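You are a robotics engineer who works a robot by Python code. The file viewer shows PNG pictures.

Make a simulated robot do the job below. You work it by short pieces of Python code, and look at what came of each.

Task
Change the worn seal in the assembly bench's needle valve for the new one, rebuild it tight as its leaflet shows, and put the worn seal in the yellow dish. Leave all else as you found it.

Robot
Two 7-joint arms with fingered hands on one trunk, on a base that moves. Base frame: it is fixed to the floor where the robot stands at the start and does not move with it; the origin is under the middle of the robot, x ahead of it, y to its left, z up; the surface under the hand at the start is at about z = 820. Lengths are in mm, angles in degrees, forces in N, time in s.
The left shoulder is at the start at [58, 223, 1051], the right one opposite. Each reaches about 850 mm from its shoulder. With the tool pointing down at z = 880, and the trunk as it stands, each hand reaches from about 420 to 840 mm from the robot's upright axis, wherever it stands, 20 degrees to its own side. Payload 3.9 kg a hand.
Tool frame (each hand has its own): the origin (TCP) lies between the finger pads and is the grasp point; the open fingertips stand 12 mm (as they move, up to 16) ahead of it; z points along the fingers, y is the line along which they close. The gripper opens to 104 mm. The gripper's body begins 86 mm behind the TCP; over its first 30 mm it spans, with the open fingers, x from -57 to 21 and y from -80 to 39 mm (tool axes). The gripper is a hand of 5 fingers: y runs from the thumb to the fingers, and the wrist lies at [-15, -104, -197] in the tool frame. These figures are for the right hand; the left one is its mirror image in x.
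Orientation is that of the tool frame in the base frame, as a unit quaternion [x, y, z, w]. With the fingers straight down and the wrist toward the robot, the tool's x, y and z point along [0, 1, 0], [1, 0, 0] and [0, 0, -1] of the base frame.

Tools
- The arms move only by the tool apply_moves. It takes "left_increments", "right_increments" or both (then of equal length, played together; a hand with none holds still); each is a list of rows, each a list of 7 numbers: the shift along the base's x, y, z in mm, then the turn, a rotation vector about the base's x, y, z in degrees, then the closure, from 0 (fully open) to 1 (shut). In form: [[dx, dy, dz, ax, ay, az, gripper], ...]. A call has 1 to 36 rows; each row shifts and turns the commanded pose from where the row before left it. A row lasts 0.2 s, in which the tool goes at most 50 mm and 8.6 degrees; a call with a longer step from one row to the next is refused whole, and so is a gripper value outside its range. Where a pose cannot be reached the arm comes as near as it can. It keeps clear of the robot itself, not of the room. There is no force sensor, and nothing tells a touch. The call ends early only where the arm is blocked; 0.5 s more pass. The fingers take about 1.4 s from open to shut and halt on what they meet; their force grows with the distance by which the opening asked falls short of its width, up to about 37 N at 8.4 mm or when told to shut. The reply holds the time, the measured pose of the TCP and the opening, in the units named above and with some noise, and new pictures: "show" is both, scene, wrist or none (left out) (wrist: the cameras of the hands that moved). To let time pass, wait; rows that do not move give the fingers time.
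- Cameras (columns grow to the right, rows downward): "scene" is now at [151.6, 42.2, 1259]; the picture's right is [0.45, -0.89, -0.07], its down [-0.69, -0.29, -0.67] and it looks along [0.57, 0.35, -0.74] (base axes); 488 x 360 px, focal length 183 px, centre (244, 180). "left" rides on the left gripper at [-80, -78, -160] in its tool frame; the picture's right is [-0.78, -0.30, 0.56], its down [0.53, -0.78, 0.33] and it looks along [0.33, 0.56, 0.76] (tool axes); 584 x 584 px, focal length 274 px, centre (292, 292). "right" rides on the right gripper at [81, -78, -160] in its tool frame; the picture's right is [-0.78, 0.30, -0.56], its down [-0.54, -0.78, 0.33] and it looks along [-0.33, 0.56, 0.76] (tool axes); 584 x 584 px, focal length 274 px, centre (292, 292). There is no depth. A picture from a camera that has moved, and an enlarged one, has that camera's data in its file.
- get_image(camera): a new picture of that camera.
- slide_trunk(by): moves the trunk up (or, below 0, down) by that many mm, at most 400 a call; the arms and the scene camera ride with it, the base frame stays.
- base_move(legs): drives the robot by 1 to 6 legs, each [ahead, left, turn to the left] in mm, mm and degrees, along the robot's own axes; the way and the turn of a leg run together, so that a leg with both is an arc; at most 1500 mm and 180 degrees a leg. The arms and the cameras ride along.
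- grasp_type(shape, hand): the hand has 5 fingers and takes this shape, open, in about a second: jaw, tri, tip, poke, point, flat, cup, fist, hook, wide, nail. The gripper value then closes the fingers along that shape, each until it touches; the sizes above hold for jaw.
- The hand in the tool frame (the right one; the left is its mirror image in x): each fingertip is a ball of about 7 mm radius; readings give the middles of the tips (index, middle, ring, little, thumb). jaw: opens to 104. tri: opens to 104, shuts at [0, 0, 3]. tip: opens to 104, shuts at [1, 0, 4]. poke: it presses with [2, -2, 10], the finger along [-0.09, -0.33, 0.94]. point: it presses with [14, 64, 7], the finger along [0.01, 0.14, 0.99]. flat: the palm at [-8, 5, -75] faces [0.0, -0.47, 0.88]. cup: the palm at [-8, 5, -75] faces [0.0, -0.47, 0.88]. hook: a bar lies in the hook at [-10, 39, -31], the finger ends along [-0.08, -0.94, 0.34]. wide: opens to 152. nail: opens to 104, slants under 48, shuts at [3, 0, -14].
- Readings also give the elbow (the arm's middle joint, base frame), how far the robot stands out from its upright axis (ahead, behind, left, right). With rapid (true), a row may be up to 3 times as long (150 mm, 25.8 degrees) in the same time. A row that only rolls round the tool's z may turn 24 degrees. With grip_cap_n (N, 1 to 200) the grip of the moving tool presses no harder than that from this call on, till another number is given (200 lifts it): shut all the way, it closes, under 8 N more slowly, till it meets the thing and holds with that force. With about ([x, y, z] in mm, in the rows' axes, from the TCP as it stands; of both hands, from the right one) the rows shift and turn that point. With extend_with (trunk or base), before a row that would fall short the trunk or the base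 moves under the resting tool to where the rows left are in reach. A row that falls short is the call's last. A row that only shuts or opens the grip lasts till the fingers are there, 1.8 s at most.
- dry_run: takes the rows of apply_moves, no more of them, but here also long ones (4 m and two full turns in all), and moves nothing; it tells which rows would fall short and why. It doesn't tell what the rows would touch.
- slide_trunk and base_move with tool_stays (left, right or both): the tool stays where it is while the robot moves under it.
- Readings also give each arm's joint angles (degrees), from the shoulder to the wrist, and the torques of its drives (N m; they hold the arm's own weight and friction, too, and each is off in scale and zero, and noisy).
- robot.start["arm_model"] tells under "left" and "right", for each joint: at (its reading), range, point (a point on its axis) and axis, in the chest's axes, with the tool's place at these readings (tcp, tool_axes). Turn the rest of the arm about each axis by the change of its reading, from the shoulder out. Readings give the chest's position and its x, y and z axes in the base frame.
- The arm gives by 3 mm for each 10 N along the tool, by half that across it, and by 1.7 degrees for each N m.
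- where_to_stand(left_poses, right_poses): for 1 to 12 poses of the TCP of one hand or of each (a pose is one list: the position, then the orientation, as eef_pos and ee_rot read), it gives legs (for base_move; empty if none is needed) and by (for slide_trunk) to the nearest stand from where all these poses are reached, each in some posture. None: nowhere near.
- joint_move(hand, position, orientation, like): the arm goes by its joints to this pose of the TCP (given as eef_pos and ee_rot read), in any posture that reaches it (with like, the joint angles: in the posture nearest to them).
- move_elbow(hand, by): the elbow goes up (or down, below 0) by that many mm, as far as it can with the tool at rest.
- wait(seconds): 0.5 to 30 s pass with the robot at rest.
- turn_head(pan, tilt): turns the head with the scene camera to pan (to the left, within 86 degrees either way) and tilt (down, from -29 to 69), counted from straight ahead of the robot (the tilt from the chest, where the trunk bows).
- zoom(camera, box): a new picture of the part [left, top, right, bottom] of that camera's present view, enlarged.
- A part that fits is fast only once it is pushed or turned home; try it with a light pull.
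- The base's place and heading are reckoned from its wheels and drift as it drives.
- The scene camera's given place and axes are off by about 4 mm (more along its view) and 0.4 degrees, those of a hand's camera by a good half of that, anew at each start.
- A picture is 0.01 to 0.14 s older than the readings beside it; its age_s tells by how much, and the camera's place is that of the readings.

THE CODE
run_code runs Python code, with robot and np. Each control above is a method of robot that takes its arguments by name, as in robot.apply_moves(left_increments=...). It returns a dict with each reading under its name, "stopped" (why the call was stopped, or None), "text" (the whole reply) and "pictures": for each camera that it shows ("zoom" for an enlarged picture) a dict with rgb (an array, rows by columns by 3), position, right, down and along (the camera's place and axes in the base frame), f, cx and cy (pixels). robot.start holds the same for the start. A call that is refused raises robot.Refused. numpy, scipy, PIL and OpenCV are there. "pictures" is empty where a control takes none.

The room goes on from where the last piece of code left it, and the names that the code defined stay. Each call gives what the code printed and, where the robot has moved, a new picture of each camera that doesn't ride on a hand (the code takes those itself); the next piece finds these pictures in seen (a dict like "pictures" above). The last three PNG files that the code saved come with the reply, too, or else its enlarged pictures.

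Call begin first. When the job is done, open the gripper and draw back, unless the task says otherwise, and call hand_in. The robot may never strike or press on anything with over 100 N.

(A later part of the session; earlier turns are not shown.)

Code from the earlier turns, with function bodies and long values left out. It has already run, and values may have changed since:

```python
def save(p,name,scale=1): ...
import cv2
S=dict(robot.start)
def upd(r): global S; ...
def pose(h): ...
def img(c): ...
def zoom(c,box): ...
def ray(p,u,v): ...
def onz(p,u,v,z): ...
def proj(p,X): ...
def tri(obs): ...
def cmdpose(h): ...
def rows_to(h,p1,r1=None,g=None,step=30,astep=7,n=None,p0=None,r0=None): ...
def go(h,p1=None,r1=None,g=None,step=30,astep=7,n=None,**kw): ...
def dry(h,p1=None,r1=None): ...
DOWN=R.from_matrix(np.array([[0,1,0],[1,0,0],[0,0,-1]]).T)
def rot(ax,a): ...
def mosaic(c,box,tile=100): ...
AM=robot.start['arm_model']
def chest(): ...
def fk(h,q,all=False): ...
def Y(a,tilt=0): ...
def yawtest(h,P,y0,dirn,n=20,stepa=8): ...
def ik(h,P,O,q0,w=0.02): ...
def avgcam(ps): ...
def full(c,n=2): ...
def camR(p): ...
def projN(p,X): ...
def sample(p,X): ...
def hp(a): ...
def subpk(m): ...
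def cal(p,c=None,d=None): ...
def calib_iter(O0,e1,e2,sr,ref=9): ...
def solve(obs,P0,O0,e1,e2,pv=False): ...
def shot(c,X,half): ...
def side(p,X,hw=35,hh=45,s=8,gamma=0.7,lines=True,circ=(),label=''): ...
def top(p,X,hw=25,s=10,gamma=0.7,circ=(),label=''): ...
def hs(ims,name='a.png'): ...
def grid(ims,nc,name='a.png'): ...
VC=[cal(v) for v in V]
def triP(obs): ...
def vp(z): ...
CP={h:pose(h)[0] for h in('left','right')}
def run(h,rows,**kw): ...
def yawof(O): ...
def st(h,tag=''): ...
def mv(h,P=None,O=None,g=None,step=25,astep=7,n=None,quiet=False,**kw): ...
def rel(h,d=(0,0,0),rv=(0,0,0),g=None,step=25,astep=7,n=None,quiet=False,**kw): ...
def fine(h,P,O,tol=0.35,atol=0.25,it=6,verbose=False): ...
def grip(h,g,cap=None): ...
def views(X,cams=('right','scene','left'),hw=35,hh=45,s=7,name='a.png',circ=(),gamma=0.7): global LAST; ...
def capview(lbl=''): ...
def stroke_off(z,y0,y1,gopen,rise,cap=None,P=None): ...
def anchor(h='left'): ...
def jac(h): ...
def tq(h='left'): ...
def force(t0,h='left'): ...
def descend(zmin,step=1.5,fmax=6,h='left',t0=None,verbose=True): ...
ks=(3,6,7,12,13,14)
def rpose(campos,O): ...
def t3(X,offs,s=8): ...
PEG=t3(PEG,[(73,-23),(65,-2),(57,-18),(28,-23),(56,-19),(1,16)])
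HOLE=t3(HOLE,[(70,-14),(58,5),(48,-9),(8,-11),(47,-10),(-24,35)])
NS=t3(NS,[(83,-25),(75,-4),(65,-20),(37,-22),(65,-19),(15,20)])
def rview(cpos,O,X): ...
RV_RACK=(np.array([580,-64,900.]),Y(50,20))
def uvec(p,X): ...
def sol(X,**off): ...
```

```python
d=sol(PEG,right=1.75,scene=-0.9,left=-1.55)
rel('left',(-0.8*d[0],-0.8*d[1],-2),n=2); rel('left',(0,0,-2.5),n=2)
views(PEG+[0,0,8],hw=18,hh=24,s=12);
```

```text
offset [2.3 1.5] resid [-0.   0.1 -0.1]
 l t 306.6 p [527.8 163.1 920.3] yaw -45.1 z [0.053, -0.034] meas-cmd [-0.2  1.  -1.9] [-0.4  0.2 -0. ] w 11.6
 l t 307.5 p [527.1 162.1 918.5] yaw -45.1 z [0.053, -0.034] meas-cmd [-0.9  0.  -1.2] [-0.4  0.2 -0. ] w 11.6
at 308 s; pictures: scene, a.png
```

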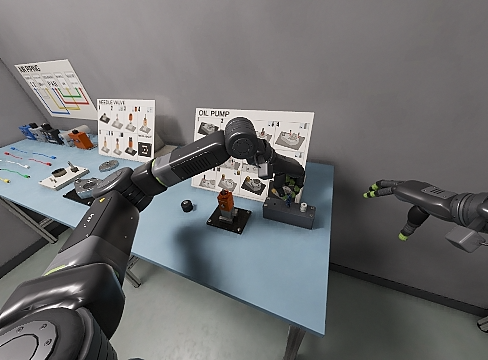

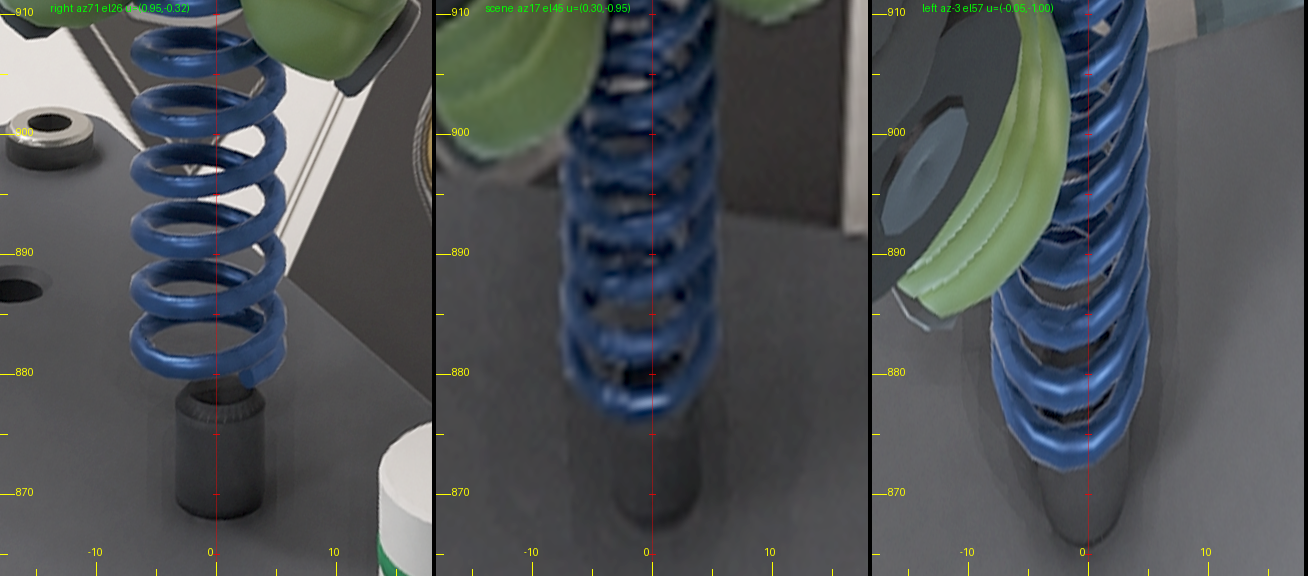

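```python
rel('left',(0.4,-1.0,-1.5)); t0=tq()
descend(CP['left'][2]-6,2,5,t0=t0)
views(PEG+[0,0,14],hw=20,hh=32,s=10);
```

```text
l t 308.4 p [526.9 161.6 916.5] yaw -45.1 z [0.053, -0.034] meas-cmd [-1.5  0.5 -1.7] [-0.4  0.2 -0. ] w 11.6
cmd z 916.2 p [527.3 160.1 915.6] F [ 1.  -0.5 -0.8] w 11.6
cmd z 914.2 p [527.  161.1 912.6] F [ 0.3  0.2 -0.2] w 11.6
cmd z 912.2 p [526.  161.  910.7] F [ 1.3 -0.9 -1.3] w 11.6
at 310 s; pictures: scene, a.png
```

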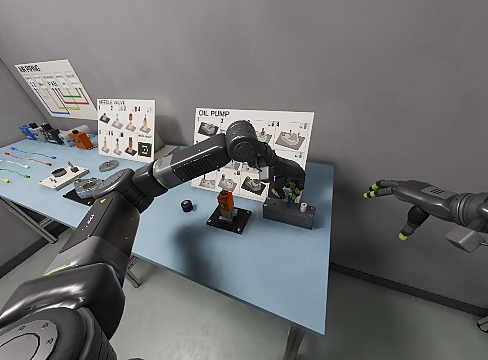

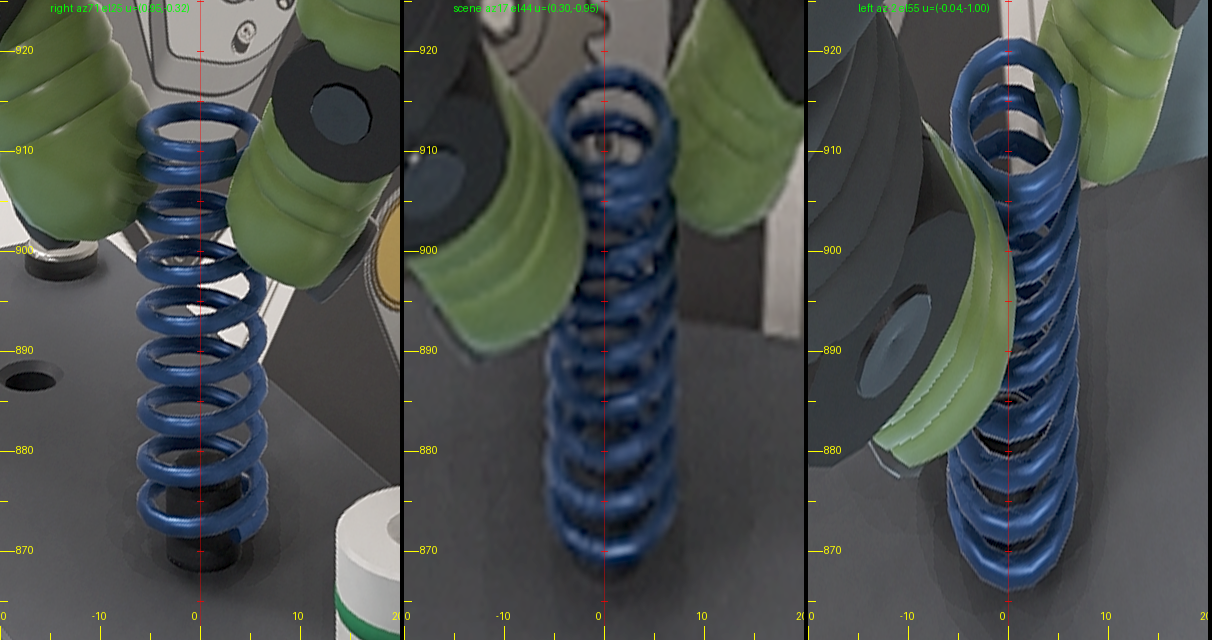

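```python
rel('left',(0,0,-3),n=2); print(force(t0))
SPR_PUT=pose('left')
grip('left',0.72)
rel('left',(0,0,30),step=6)
views(PEG+[0,0,14],hw=20,hh=32,s=10);
```

```text
l t 310.6 p [527.6 160.3 907.1] yaw -45.1 z [0.053, -0.034] meas-cmd [-0.8 -0.8 -2.1] [-0.4  0.2 -0. ] w 11.9
[ 0.7 -0.5 -0.7]
grip 0.72 w 27.5 [[0.0, 21.8, 4.3], [7.6, -3.6, -48.5], [-0.4, -22.6, 3.0]]
 l t 313.7 p [527.9 162.  938.3] yaw -45.1 z [0.053, -0.034] meas-cmd [-0.5  0.9 -0.9] [-0.4  0.2 -0. ] w 27.5
at 314 s; pictures: scene, a.png
```

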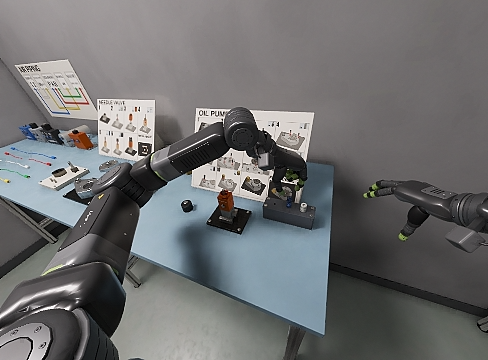

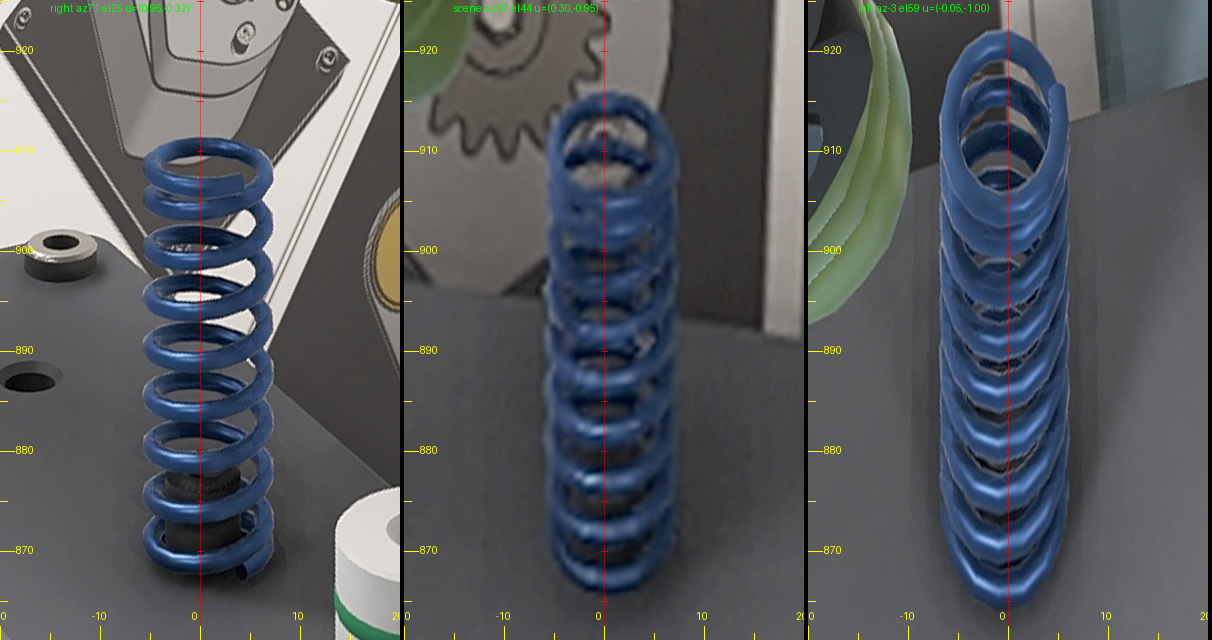

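```python
rel('left',(0,0,60)); anchor()
mv('left',vp(1000),Y(-45))
mv('left',vp(965)+[-1,-0.6,0],Y(-45),step=10)
views(vp(942),hw=25,hh=30,s=10);
```

```text
l t 314.7 p [527.4 161.6 996.2] yaw -45.1 z [0.053, -0.034] meas-cmd [-1.   0.5 -3. ] [-0.4  0.2 -0. ] w 27.5
 l t 317.5 p [ 443.   322.7 1002.3] yaw -45.1 z [0.0, 0.004] meas-cmd [ 1.8 -1.2  2.3] [ 0.3 -0.  -0.1] w 27.5
 l t 318.8 p [439.8 321.2 965.8] yaw -45.1 z [0.0, 0.004] meas-cmd [-0.4 -2.1  0.8] [ 0.3 -0.  -0.1] w 27.5
at 319 s; pictures: scene, a.png
```

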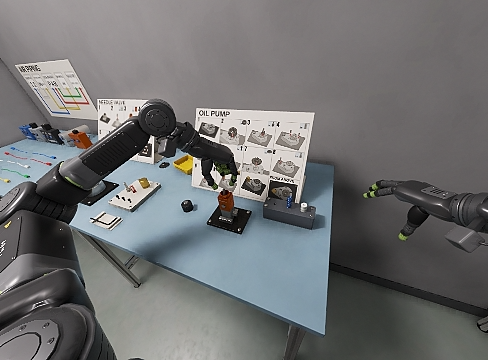

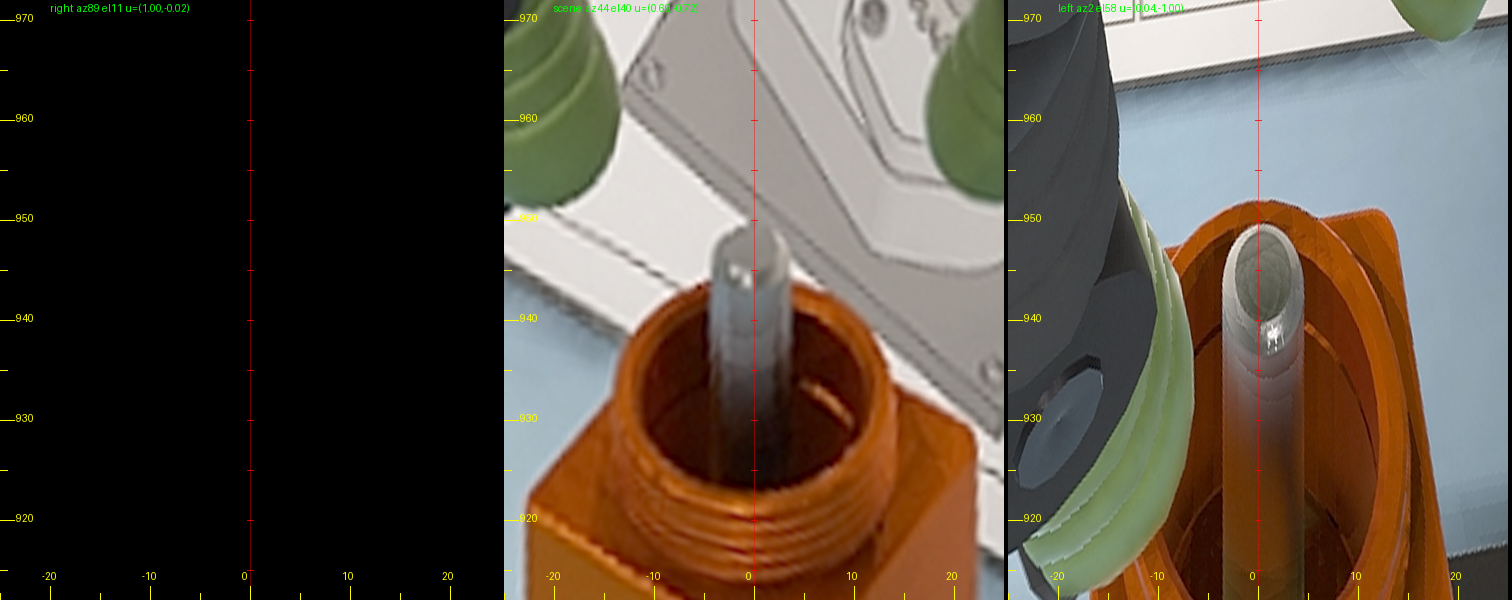

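```python
best=[]
T=[vp(1010),vp(860),HOLE+[0,0,90],NS-[0,0,25],NS+[0,0,30]]
q0=S['right_joint angles']
for cpos in ([420,-60,1050],[400,-60,1050],[420,-90,1040]):
  for yaw in (40,50,60,70):
    for tilt in (10,20,30,40):
      for roll in (-30,-15,0,15):
        O=rot('z',yaw)*rot('y',-tilt)*rot('x',roll)*DOWN; cpos=np.array(cpos,float)
        uv=np.array([rview(cpos,O,X) for X in T]); m=min(uv.min(),584-uv.max())
        if m<15 or ((uv[:,0]>280)&(uv[:,1]>220)).any(): continue
        P=rpose(cpos,O); tip=P+O.apply([6,66,5]); th=P+O.apply([0,-60,8])
        if tip[1]>45 or th[2]<860: continue
        q,e,el=ik('right',P,O,q0)
        rg=np.array(AM['right']['range']); mg=np.minimum(q-rg[:,0],rg[:,1]-q).min()
        if e<0.5: best.append((mg,cpos,yaw,tilt,roll,m,P,tip,q))
best.sort(key=lambda b:-b[0])
for b in best[:10]: print(b)
```

```text
at 319 s; pictures: none, as the robot has not moved
```

```python
best=[];cnt=np.zeros(3)
T=[vp(990),vp(860),HOLE+[0,0,80],NS-[0,0,25],NS+[0,0,30]]
for cpos in ([420,-80,1060],[380,-80,1060],[400,-130,1060],[350,-100,1040]):
  for yaw in (50,60,70,80,90):
    for tilt in (10,20,30,40):
      for roll in (-30,-15,0,15,30):
        O=rot('z',yaw)*rot('y',-tilt)*rot('x',roll)*DOWN; cpos=np.array(cpos,float)
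        uv=np.array([rview(cpos,O,X) for X in T]); m=min(uv.min(),584-uv.max())
        if m<10 or ((uv[:,0]>290)&(uv[:,1]>230)).any(): continue
        cnt[0]+=1
        P=rpose(cpos,O); tip=P+O.apply([6,66,5]); th=P+O.apply([0,-60,8])
        if tip[1]>70 or th[2]<860: continue
        cnt[1]+=1
        for seed in (q0,[110,40,-110,110,-10,10,110]):
            q,e,el=ik('right',P,O,seed)
            rg=np.array(AM['right']['range']); mg=np.minimum(q-rg[:,0],rg[:,1]-q).min()
            if e<0.5: best.append((round(mg),cpos,yaw,tilt,roll,round(m),P,tip,q,seed is q0))
best.sort(key=lambda b:-b[0]); print(cnt)
for b in [b for b in best if b[-1]][:6]+[b for b in best if not b[-1]][:6]: print(*b)
```

```text
[121.  64.   0.]
29 [ 380.  -80. 1060.] 50 30 0 24 [536.9 -19.  960.4] [570.6  30.5 989.1] [ 101.2   46.3  -86.7  115.2 -120.9   32.4 -142.8] True
25 [ 350. -100. 1040.] 50 40 15 110 [489.1   8.5 955.7] [517.6  53.4 995.6] [  87.6   49.4  -79.4  119.2 -117.4   18.1 -146.7] True
24 [ 350. -100. 1040.] 50 30 15 115 [478.   -4.7 927. ] [510.4  44.9 957.2] [  97.5   50.1  -90.4  119.4 -108.7   21.5 -148.2] True
22 [ 350. -100. 1040.] 50 30 0 30 [506.9 -39.  940.4] [540.6  10.5 969.1] [  96.7   52.1  -85.   122.5 -126.    32.9 -140.5] True
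21 [ 400. -130. 1060.] 90 40 -30 64 [ 550.1   -7.2 1035. ] [ 547.5   48.1 1071.8] [ 133.7   41.  -125.4  106.6 -122.6  -14.5 -151. ] True
21 [ 350. -100. 1040.] 50 40 0 22 [516.6 -27.5 967.6] [ 546.5   17.5 1006.2] [  85.5   51.4  -73.2  122.9 -135.8   29.9 -138. ] True
39 [ 400. -130. 1060.] 60 40 15 126 [518.2   1.  975.7] [ 538.4   50.2 1015.6] [ 111.6   45.9 -105.7  104.9   -6.6   14.8  111.9] False
39 [ 400. -130. 1060.] 70 40 0 110 [531.7  -4.9 987.6] [ 544.5   47.7 1026.2] [ 115.7   45.4 -107.5  104.8  -11.5   13.6  108.5] False
39 [ 400. -130. 1060.] 80 40 -15 91 [ 543.1   -7.4 1007.8] [ 548.2   47.2 1045.3] [ 117.7   45.6 -106.7  105.3  -16.    11.6  103.8] False
38 [ 400. -130. 1060.] 50 40 30 142 [504.8  10.3 973. ] [ 532.    54.6 1014.4] [ 105.3   46.5 -101.1  105.6   -1.4   15.   113.9] False
37 [ 400. -130. 1060.] 90 40 -30 64 [ 550.1   -7.2 1035. ] [ 547.5   48.1 1071.8] [ 117.2   46.4 -103.1  106.6  -20.2    9.1   98.1] False
36 [ 400. -130. 1060.] 50 40 15 61 [539.1 -21.5 975.7] [ 567.6   23.4 1015.6] [ 114.9   48.4 -109.7  108.4   -6.3    4.7  114.2] False
at 319 s; pictures: none, as the robot has not moved
```

```python
O=rot('z',53)*rot('y',-38)*rot('x',10)*DOWN; cpos=np.array([390,-80,1040.])
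print([rview(cpos,O,X) for X in T]); P=rpose(cpos,O); print(P)
r=dry('right',P,O)
if 'every row' in r['text']:
    upd(robot.grasp_type(shape='fist',hand='right')); anchor('right'); mv('right',P,O); print(S['right_joint angles'])
    views(vp(942),hw=25,hh=30,s=10); save(img('right'),'r.png')
```

```text
[array([106.6, 129.9]), array([ 73.9, 231.4]), array([192.4, 229.6]), array([196.6, 340.5]), array([220.1, 297.1])]
[532.1  22.2 952.8]
every row is in reach
right fingertips at the last pose, as now bent (base frame): [[556.0, 66.0, 985.0], [571.0, 58.0, 983.0], [584.0, 47.0, 984.0], [592.0, 27.0, 995.0], [505.0, -11.0, 913.0]]
 r t 322.0 p [532.7  23.7 951.5] yaw 53.0 z [0.224, 0.588] meas-cmd [ 0.6  1.5 -1.3] [-0.1  0.1  0. ] w 0.1
[98.6, 43.6, -91.0, 109.5, -110.0, 13.8, -152.4]
at 322 s; pictures: scene, a.png, r.png
```

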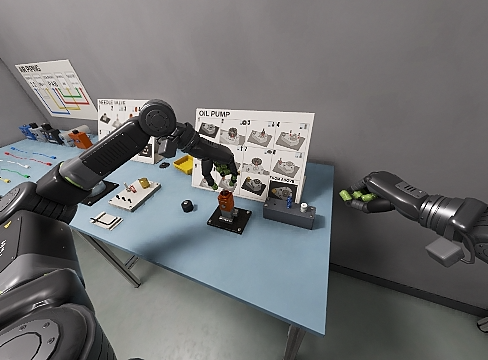

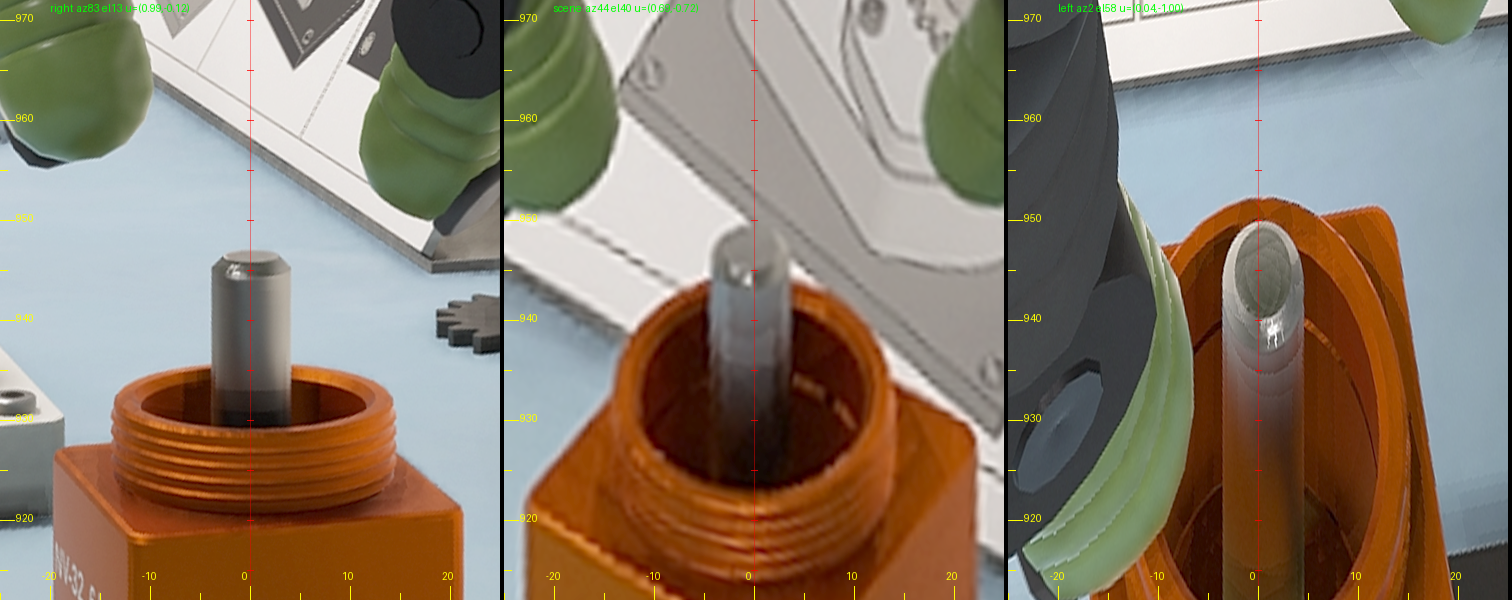

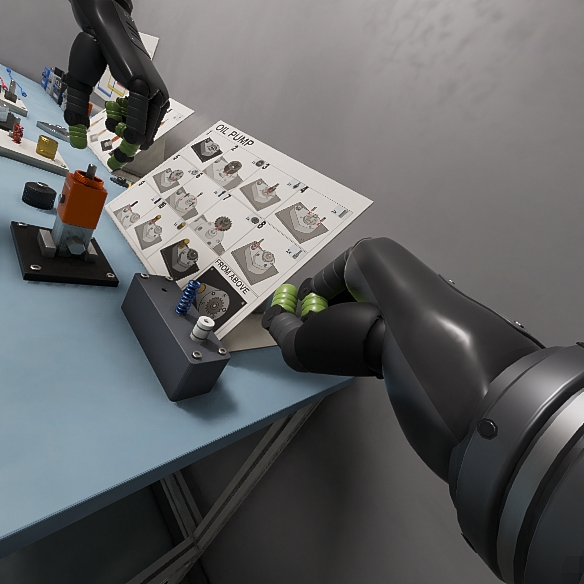

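```python
rel('left',(0,1.6,-10),n=3); rel('left',(0,0,-9),n=4)
grip('left',0.83); st('left')
views(vp(942),hw=25,hh=22,s=12);
```

```text
l t 322.9 p [440.3 323.  957. ] yaw -45.1 z [0.0, 0.004] meas-cmd [ 0.1 -1.9  2. ] [ 0.3 -0.  -0.1] w 27.5
 l t 324.3 p [440.5 323.9 947. ] yaw -45.1 z [0.002, 0.005] meas-cmd [ 0.3 -1.   1. ] [ 0.3 -0.1 -0.1] w 27.5
grip 0.83 w 16.0 [[-0.9, 16.4, 3.5], [8.8, -3.8, -47.3], [0.2, -17.2, 2.6]]
 l t 325.6 p [440.4 323.8 947. ] yaw -45.1 z [0.0, 0.004] meas-cmd [ 0.2 -1.1  1. ] [ 0.3 -0.  -0.1] w 16.0
at 326 s; pictures: scene, a.png
```

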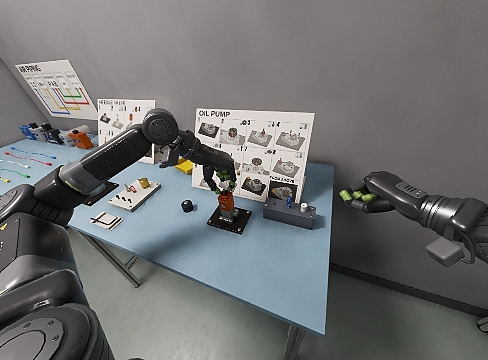

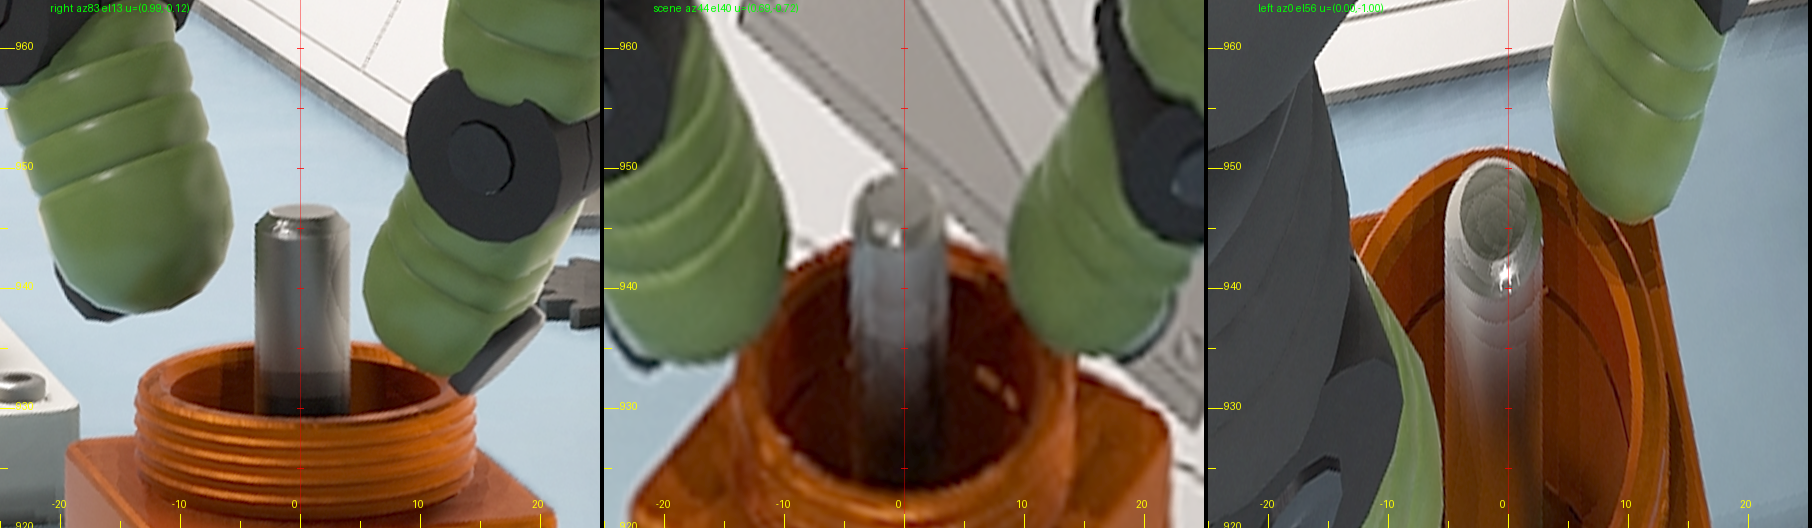

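```python
grip('left',1.0,cap=10); st('left'); t0=tq(); NEEDLE_PICK=pose('left')
i1=views(vp(945),hw=25,hh=25,s=10,name=None)
rel('left',(0,0,5),step=2.5); print(force(t0))
rel('left',(0,0,15),step=2.5); print(force(t0))
i2=views(vp(950),hw=25,hh=25,s=10,name=None)
grid(i1+i2,3)
```

```text
grip 1.0 w 4.5 [[-1.3, 9.2, 3.5], [9.0, -3.6, -52.3], [-0.4, -7.9, 2.7]]
 l t 326.9 p [440.2 323.8 946.8] yaw -45.1 z [0.0, 0.004] meas-cmd [-0.  -1.1  0.8] [ 0.3 -0.  -0.1] w 4.5
 l t 327.9 p [439.5 322.7 954. ] yaw -45.1 z [0.0, 0.004] meas-cmd [-0.7 -2.2  3. ] [ 0.3 -0.  -0.1] w 5.8
[-0.3  0.   0.2]
 l t 329.4 p [440.9 323.3 967.7] yaw -44.8 z [0.002, 0.005] meas-cmd [ 0.7 -1.6  1.7] [ 0.3 -0.1  0.2] w 5.8
[ 0.1 -0.3  0. ]
at 329 s; pictures: scene, a.png
```

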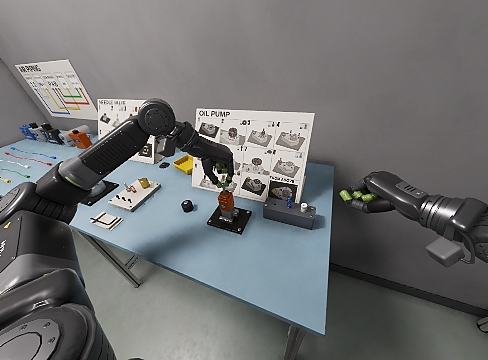

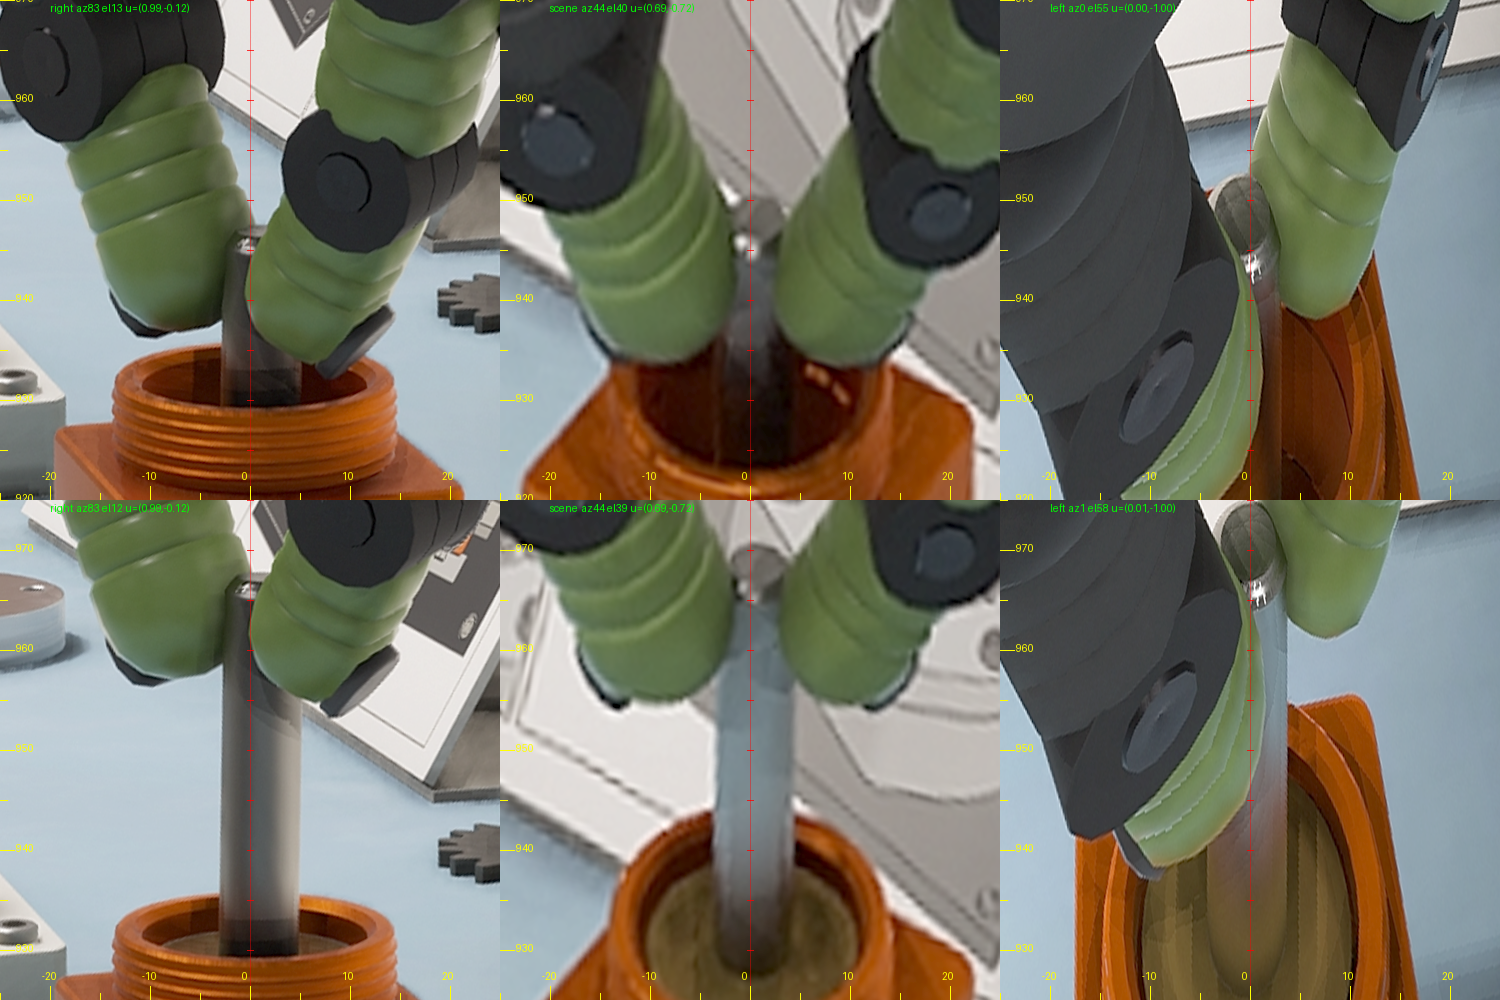

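```python
rel('left',(-0.3,0,30),step=3); print(force(t0))
i1=views(vp(965),('right','scene'),hw=22,hh=55,s=7,name=None)
rel('left',(0,0,40),step=3); print(force(t0))
i2=views(vp(985),hw=22,hh=62,s=7,name=None)
hs(i1+i2)
```

```text
l t 332.2 p [440.4 323.4 999.5] yaw -45.1 z [0.002, 0.005] meas-cmd [ 0.5 -1.5  3.5] [ 0.3 -0.1 -0.1] w 5.8
[ 0.3 -1.1 -0.4]
 l t 335.3 p [ 441.5  323.6 1038.4] yaw -45.1 z [0.002, 0.005] meas-cmd [ 1.6 -1.3  2.4] [ 0.3 -0.1 -0.1] w 5.3
[ 1.6 -2.1 -1. ]
at 335 s; pictures: scene, a.png
```

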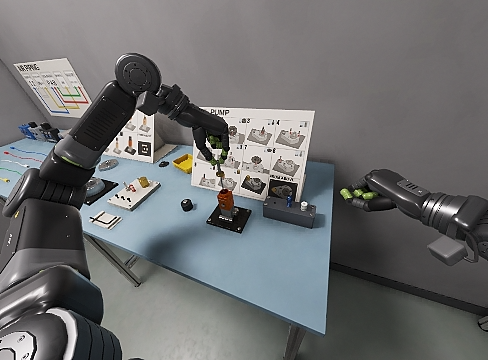

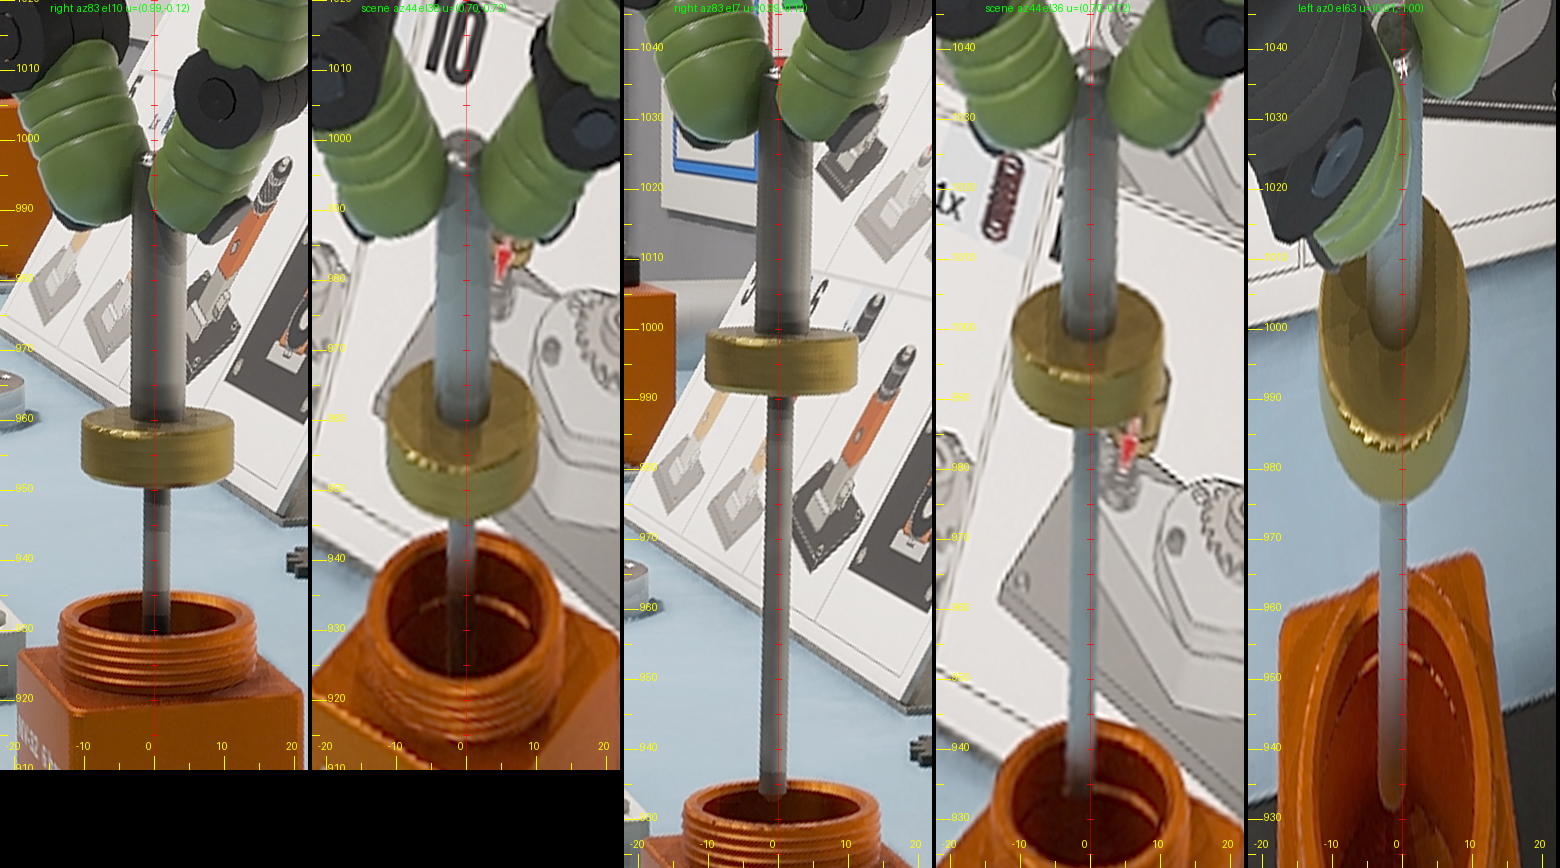

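```python
rel('left',(0,0,20),step=6); anchor()
mv('left',np.r_[HOLE[:2],1058],Y(-45),step=12)
mv('left',np.r_[HOLE[:2],992],Y(-45),step=8)
views(HOLE+[0,0,55],hw=22,hh=70,s=7);
```

```text
l t 336.4 p [ 440.1  323.2 1057.5] yaw -45.1 z [0.001, 0.003] meas-cmd [ 0.2 -1.7  1.5] [ 0.1 -0.1 -0.1] w 5.3
 l t 339.6 p [ 521.5  201.3 1056.7] yaw -45.1 z [0.0, 0.004] meas-cmd [ 1.1 -0.8 -1.3] [ 0.3 -0.  -0.1] w 5.3
 l t 341.8 p [523.2 201.9 991. ] yaw -45.1 z [0.001, 0.007] meas-cmd [ 2.8 -0.2 -1. ] [ 0.4 -0.1 -0.1] w 5.3
at 342 s; pictures: scene, a.png
```

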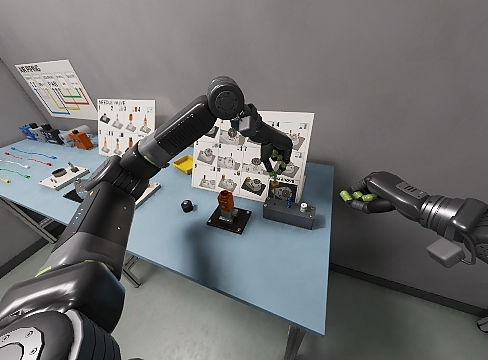

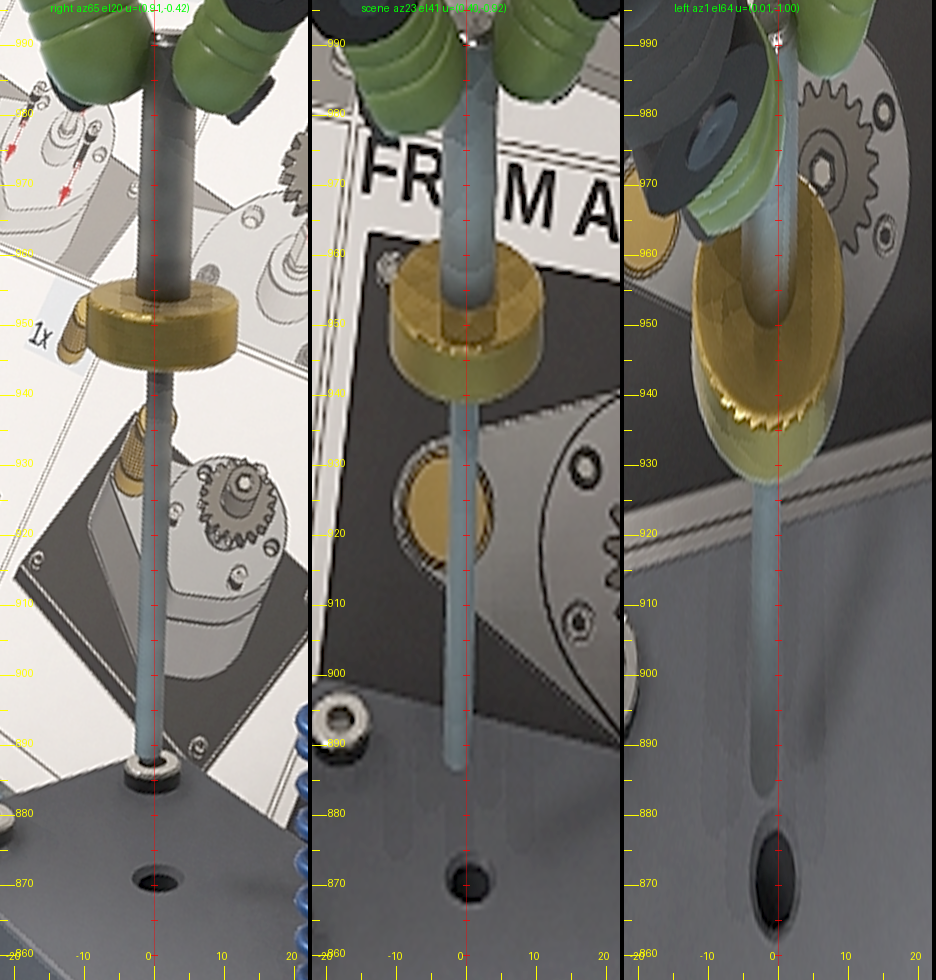

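```python
rel('left',(-1.5,-0.5,-7),(-0.56,-1.56,0),n=4); rel('left',(0,0,-5),n=3)
i1=views(HOLE+[0,0,6],hw=12,hh=16,s=16,name=None)
i2=views(HOLE+[0,0,85],hw=16,hh=21.35,s=12,name=None)
grid([cv2.resize(i,(384,512)) for i in i2+i1],3)
```

```text
l t 342.8 p [519.9 203.1 984. ] yaw -44.8 z [0.034, -0.008] meas-cmd [ 1.   1.5 -1. ] [ 0.1 -0.4  0.2] w 6.1
 l t 344.1 p [519. 202. 980.] yaw -45.0 z [0.03, -0.005] meas-cmd [0.1 0.4 0. ] [ 0.3 -0.2  0. ] w 6.1
at 344 s; pictures: scene, a.png
```

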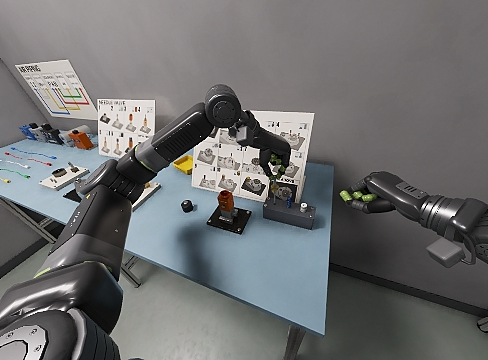

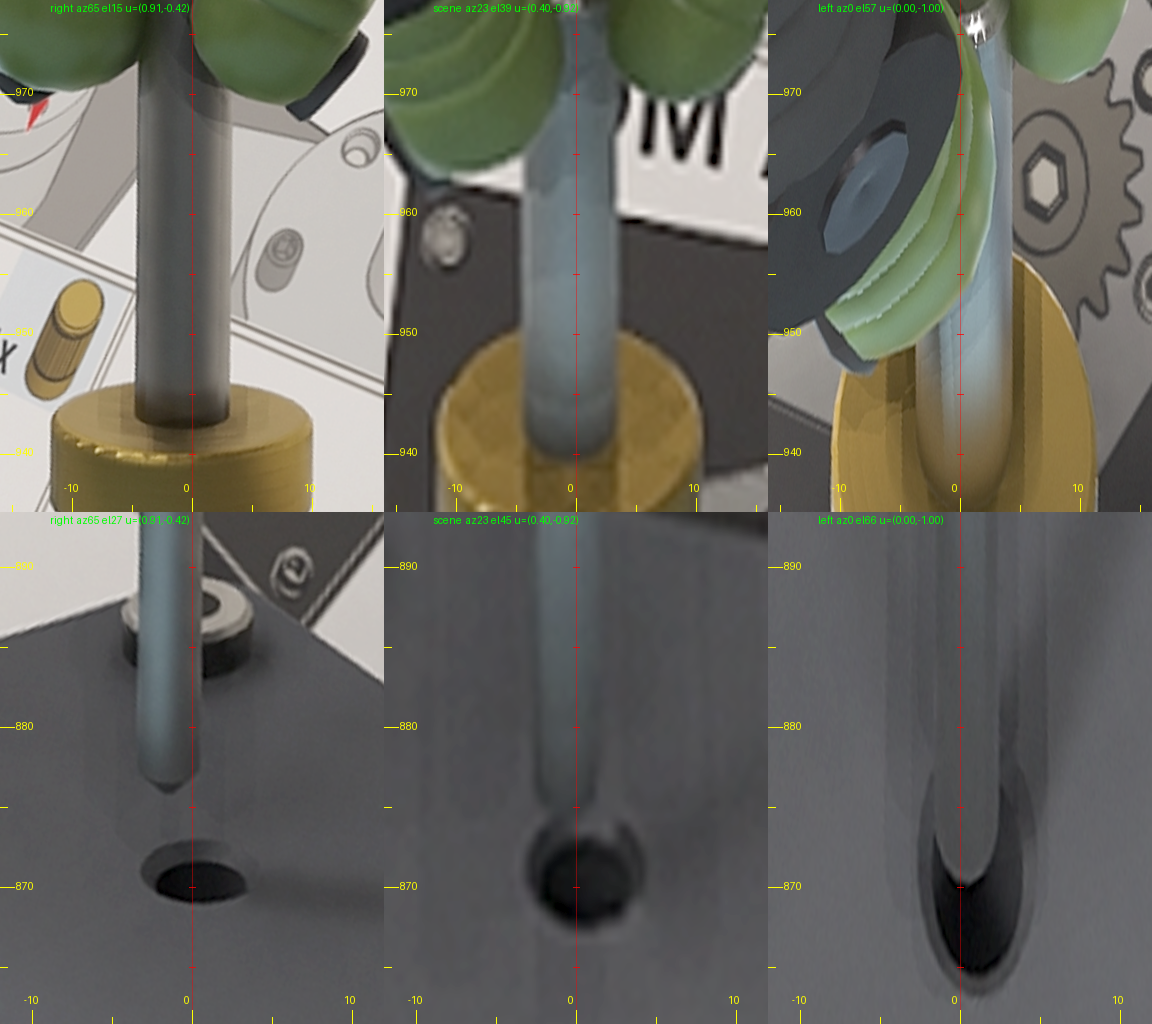

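```python
rel('left',(1.7,-0.4,-2.5),n=2); t0=tq()
i1=views(HOLE+[0,0,6],hw=12,hh=14,s=16,name=None)
descend(CP['left'][2]-6,2,4,t0=t0)
i2=views(HOLE+[0,0,6],hw=12,hh=14,s=16,name=None)
grid(i1+i2,3)
```

```text
l t 344.9 p [521.6 202.1 976.4] yaw -45.0 z [0.03, -0.005] meas-cmd [ 1.   0.9 -1.1] [ 0.3 -0.2  0. ] w 6.2
cmd z 975.5 p [522.1 202.5 975.2] F [ 0.4 -0.2 -0.7] w 6.2
cmd z 973.5 p [522.4 202.1 974.9] F [ 0.3 -0.4 -0.8] w 6.2
cmd z 971.5 p [523.1 201.1 970.8] F [ 0.9 -1.  -1.2] w 6.2
at 347 s; pictures: scene, a.png
```

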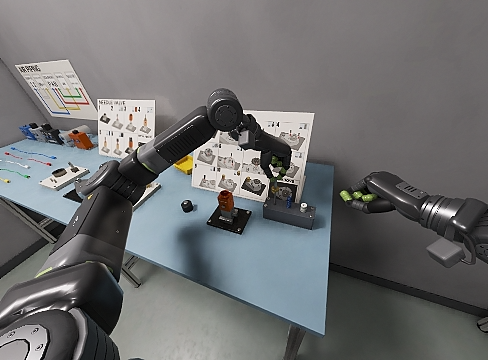

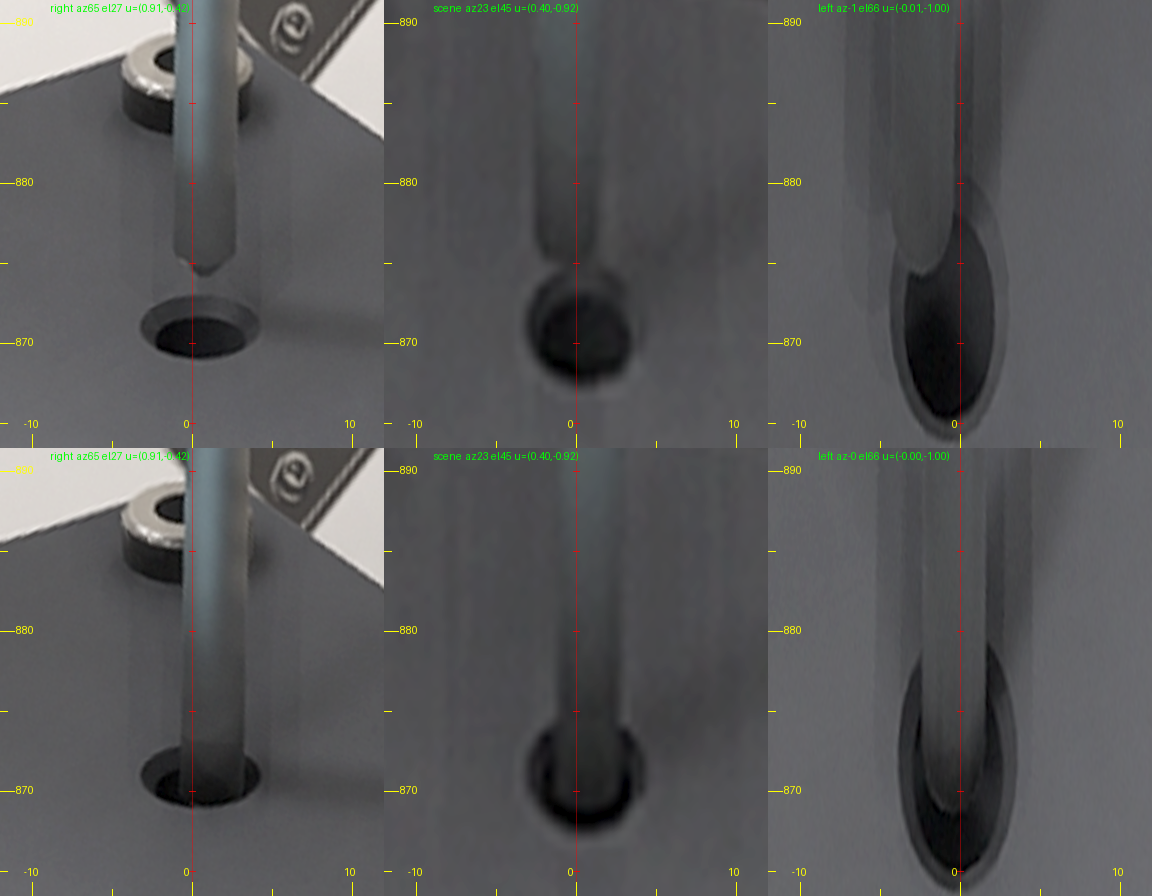

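```python
rel('left',(-0.8,0,-3),n=2)
descend(938,4,5,t0=t0)
views(HOLE+[0,0,35],hw=22,hh=45,s=8);
```

```text
l t 347.4 p [520.6 200.6 967.8] yaw -44.8 z [0.03, -0.005] meas-cmd [ 0.8 -0.6 -0.7] [ 0.3 -0.2  0.2] w 6.2
cmd z 964.5 p [520.6 200.4 964.4] F [ 0.5 -0.4 -1. ] w 6.2
cmd z 960.5 p [520.8 201.5 960.5] F [ 0.1 -0.2 -0.5] w 6.2
cmd z 956.5 p [521.4 202.3 955.3] F [ 0.1 -0.2 -0.7] w 6.2
cmd z 952.5 p [519.6 200.5 952.4] F [-0.1 -0.  -0.5] w 6.2
cmd z 948.5 p [521.5 201.3 948.7] F [-0.1 -0.1 -0.3] w 6.2
cmd z 944.5 p [521.8 200.6 945.3] F [-0.1  0.1 -0.2] w 6.2
cmd z 940.5 p [519.6 200.4 940.5] F [ 0.4 -0.3 -0.7] w 6.2
at 351 s; pictures: scene, a.png
```

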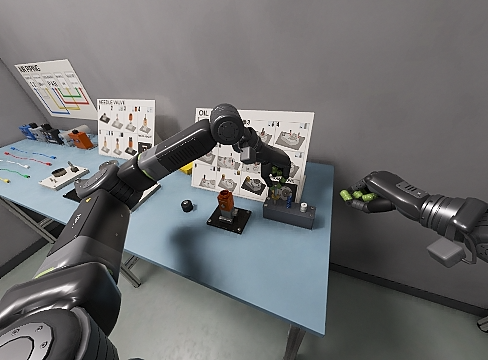

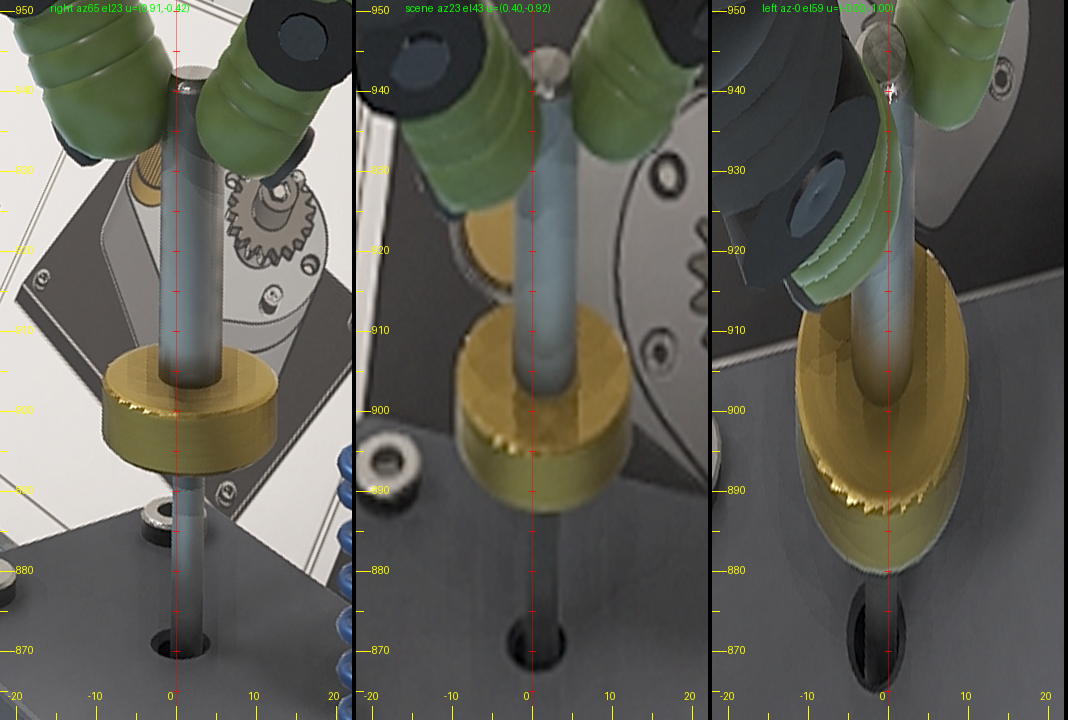

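```python
rel('left',(-0.5,0.3,-2),n=1)
descend(922,2,3.5,t0=t0)
views(HOLE+[0,0,35],hw=22,hh=45,s=8);
```

```text
l t 352.0 p [520.6 200.9 938.4] yaw -44.8 z [0.031, -0.007] meas-cmd [ 1.3 -0.6 -0.1] [ 0.2 -0.2  0.2] w 6.2
cmd z 936.5 p [520.6 200.1 936.1] F [ 0.1  0.  -0.8] w 6.2
cmd z 934.5 p [520.7 202.2 935.6] F [ 0.7 -0.7 -1.1] w 6.2
cmd z 932.5 p [520.9 201.9 931.8] F [-0.1 -0.3 -0.8] w 6.2
cmd z 930.5 p [522.2 201.  929.9] F [ 0.2 -0.6 -0.8] w 6.2
cmd z 928.5 p [521.7 201.8 928.4] F [-0.4  0.  -0.6] w 6.2
cmd z 926.5 p [519.3 201.3 928.2] F [-0.5  0.4 -1.8] w 6.5
cmd z 924.5 p [521.4 200.4 927.2] F [ 0.2 -0.3 -4.3] w 4.9
at 357 s; pictures: scene, a.png
```

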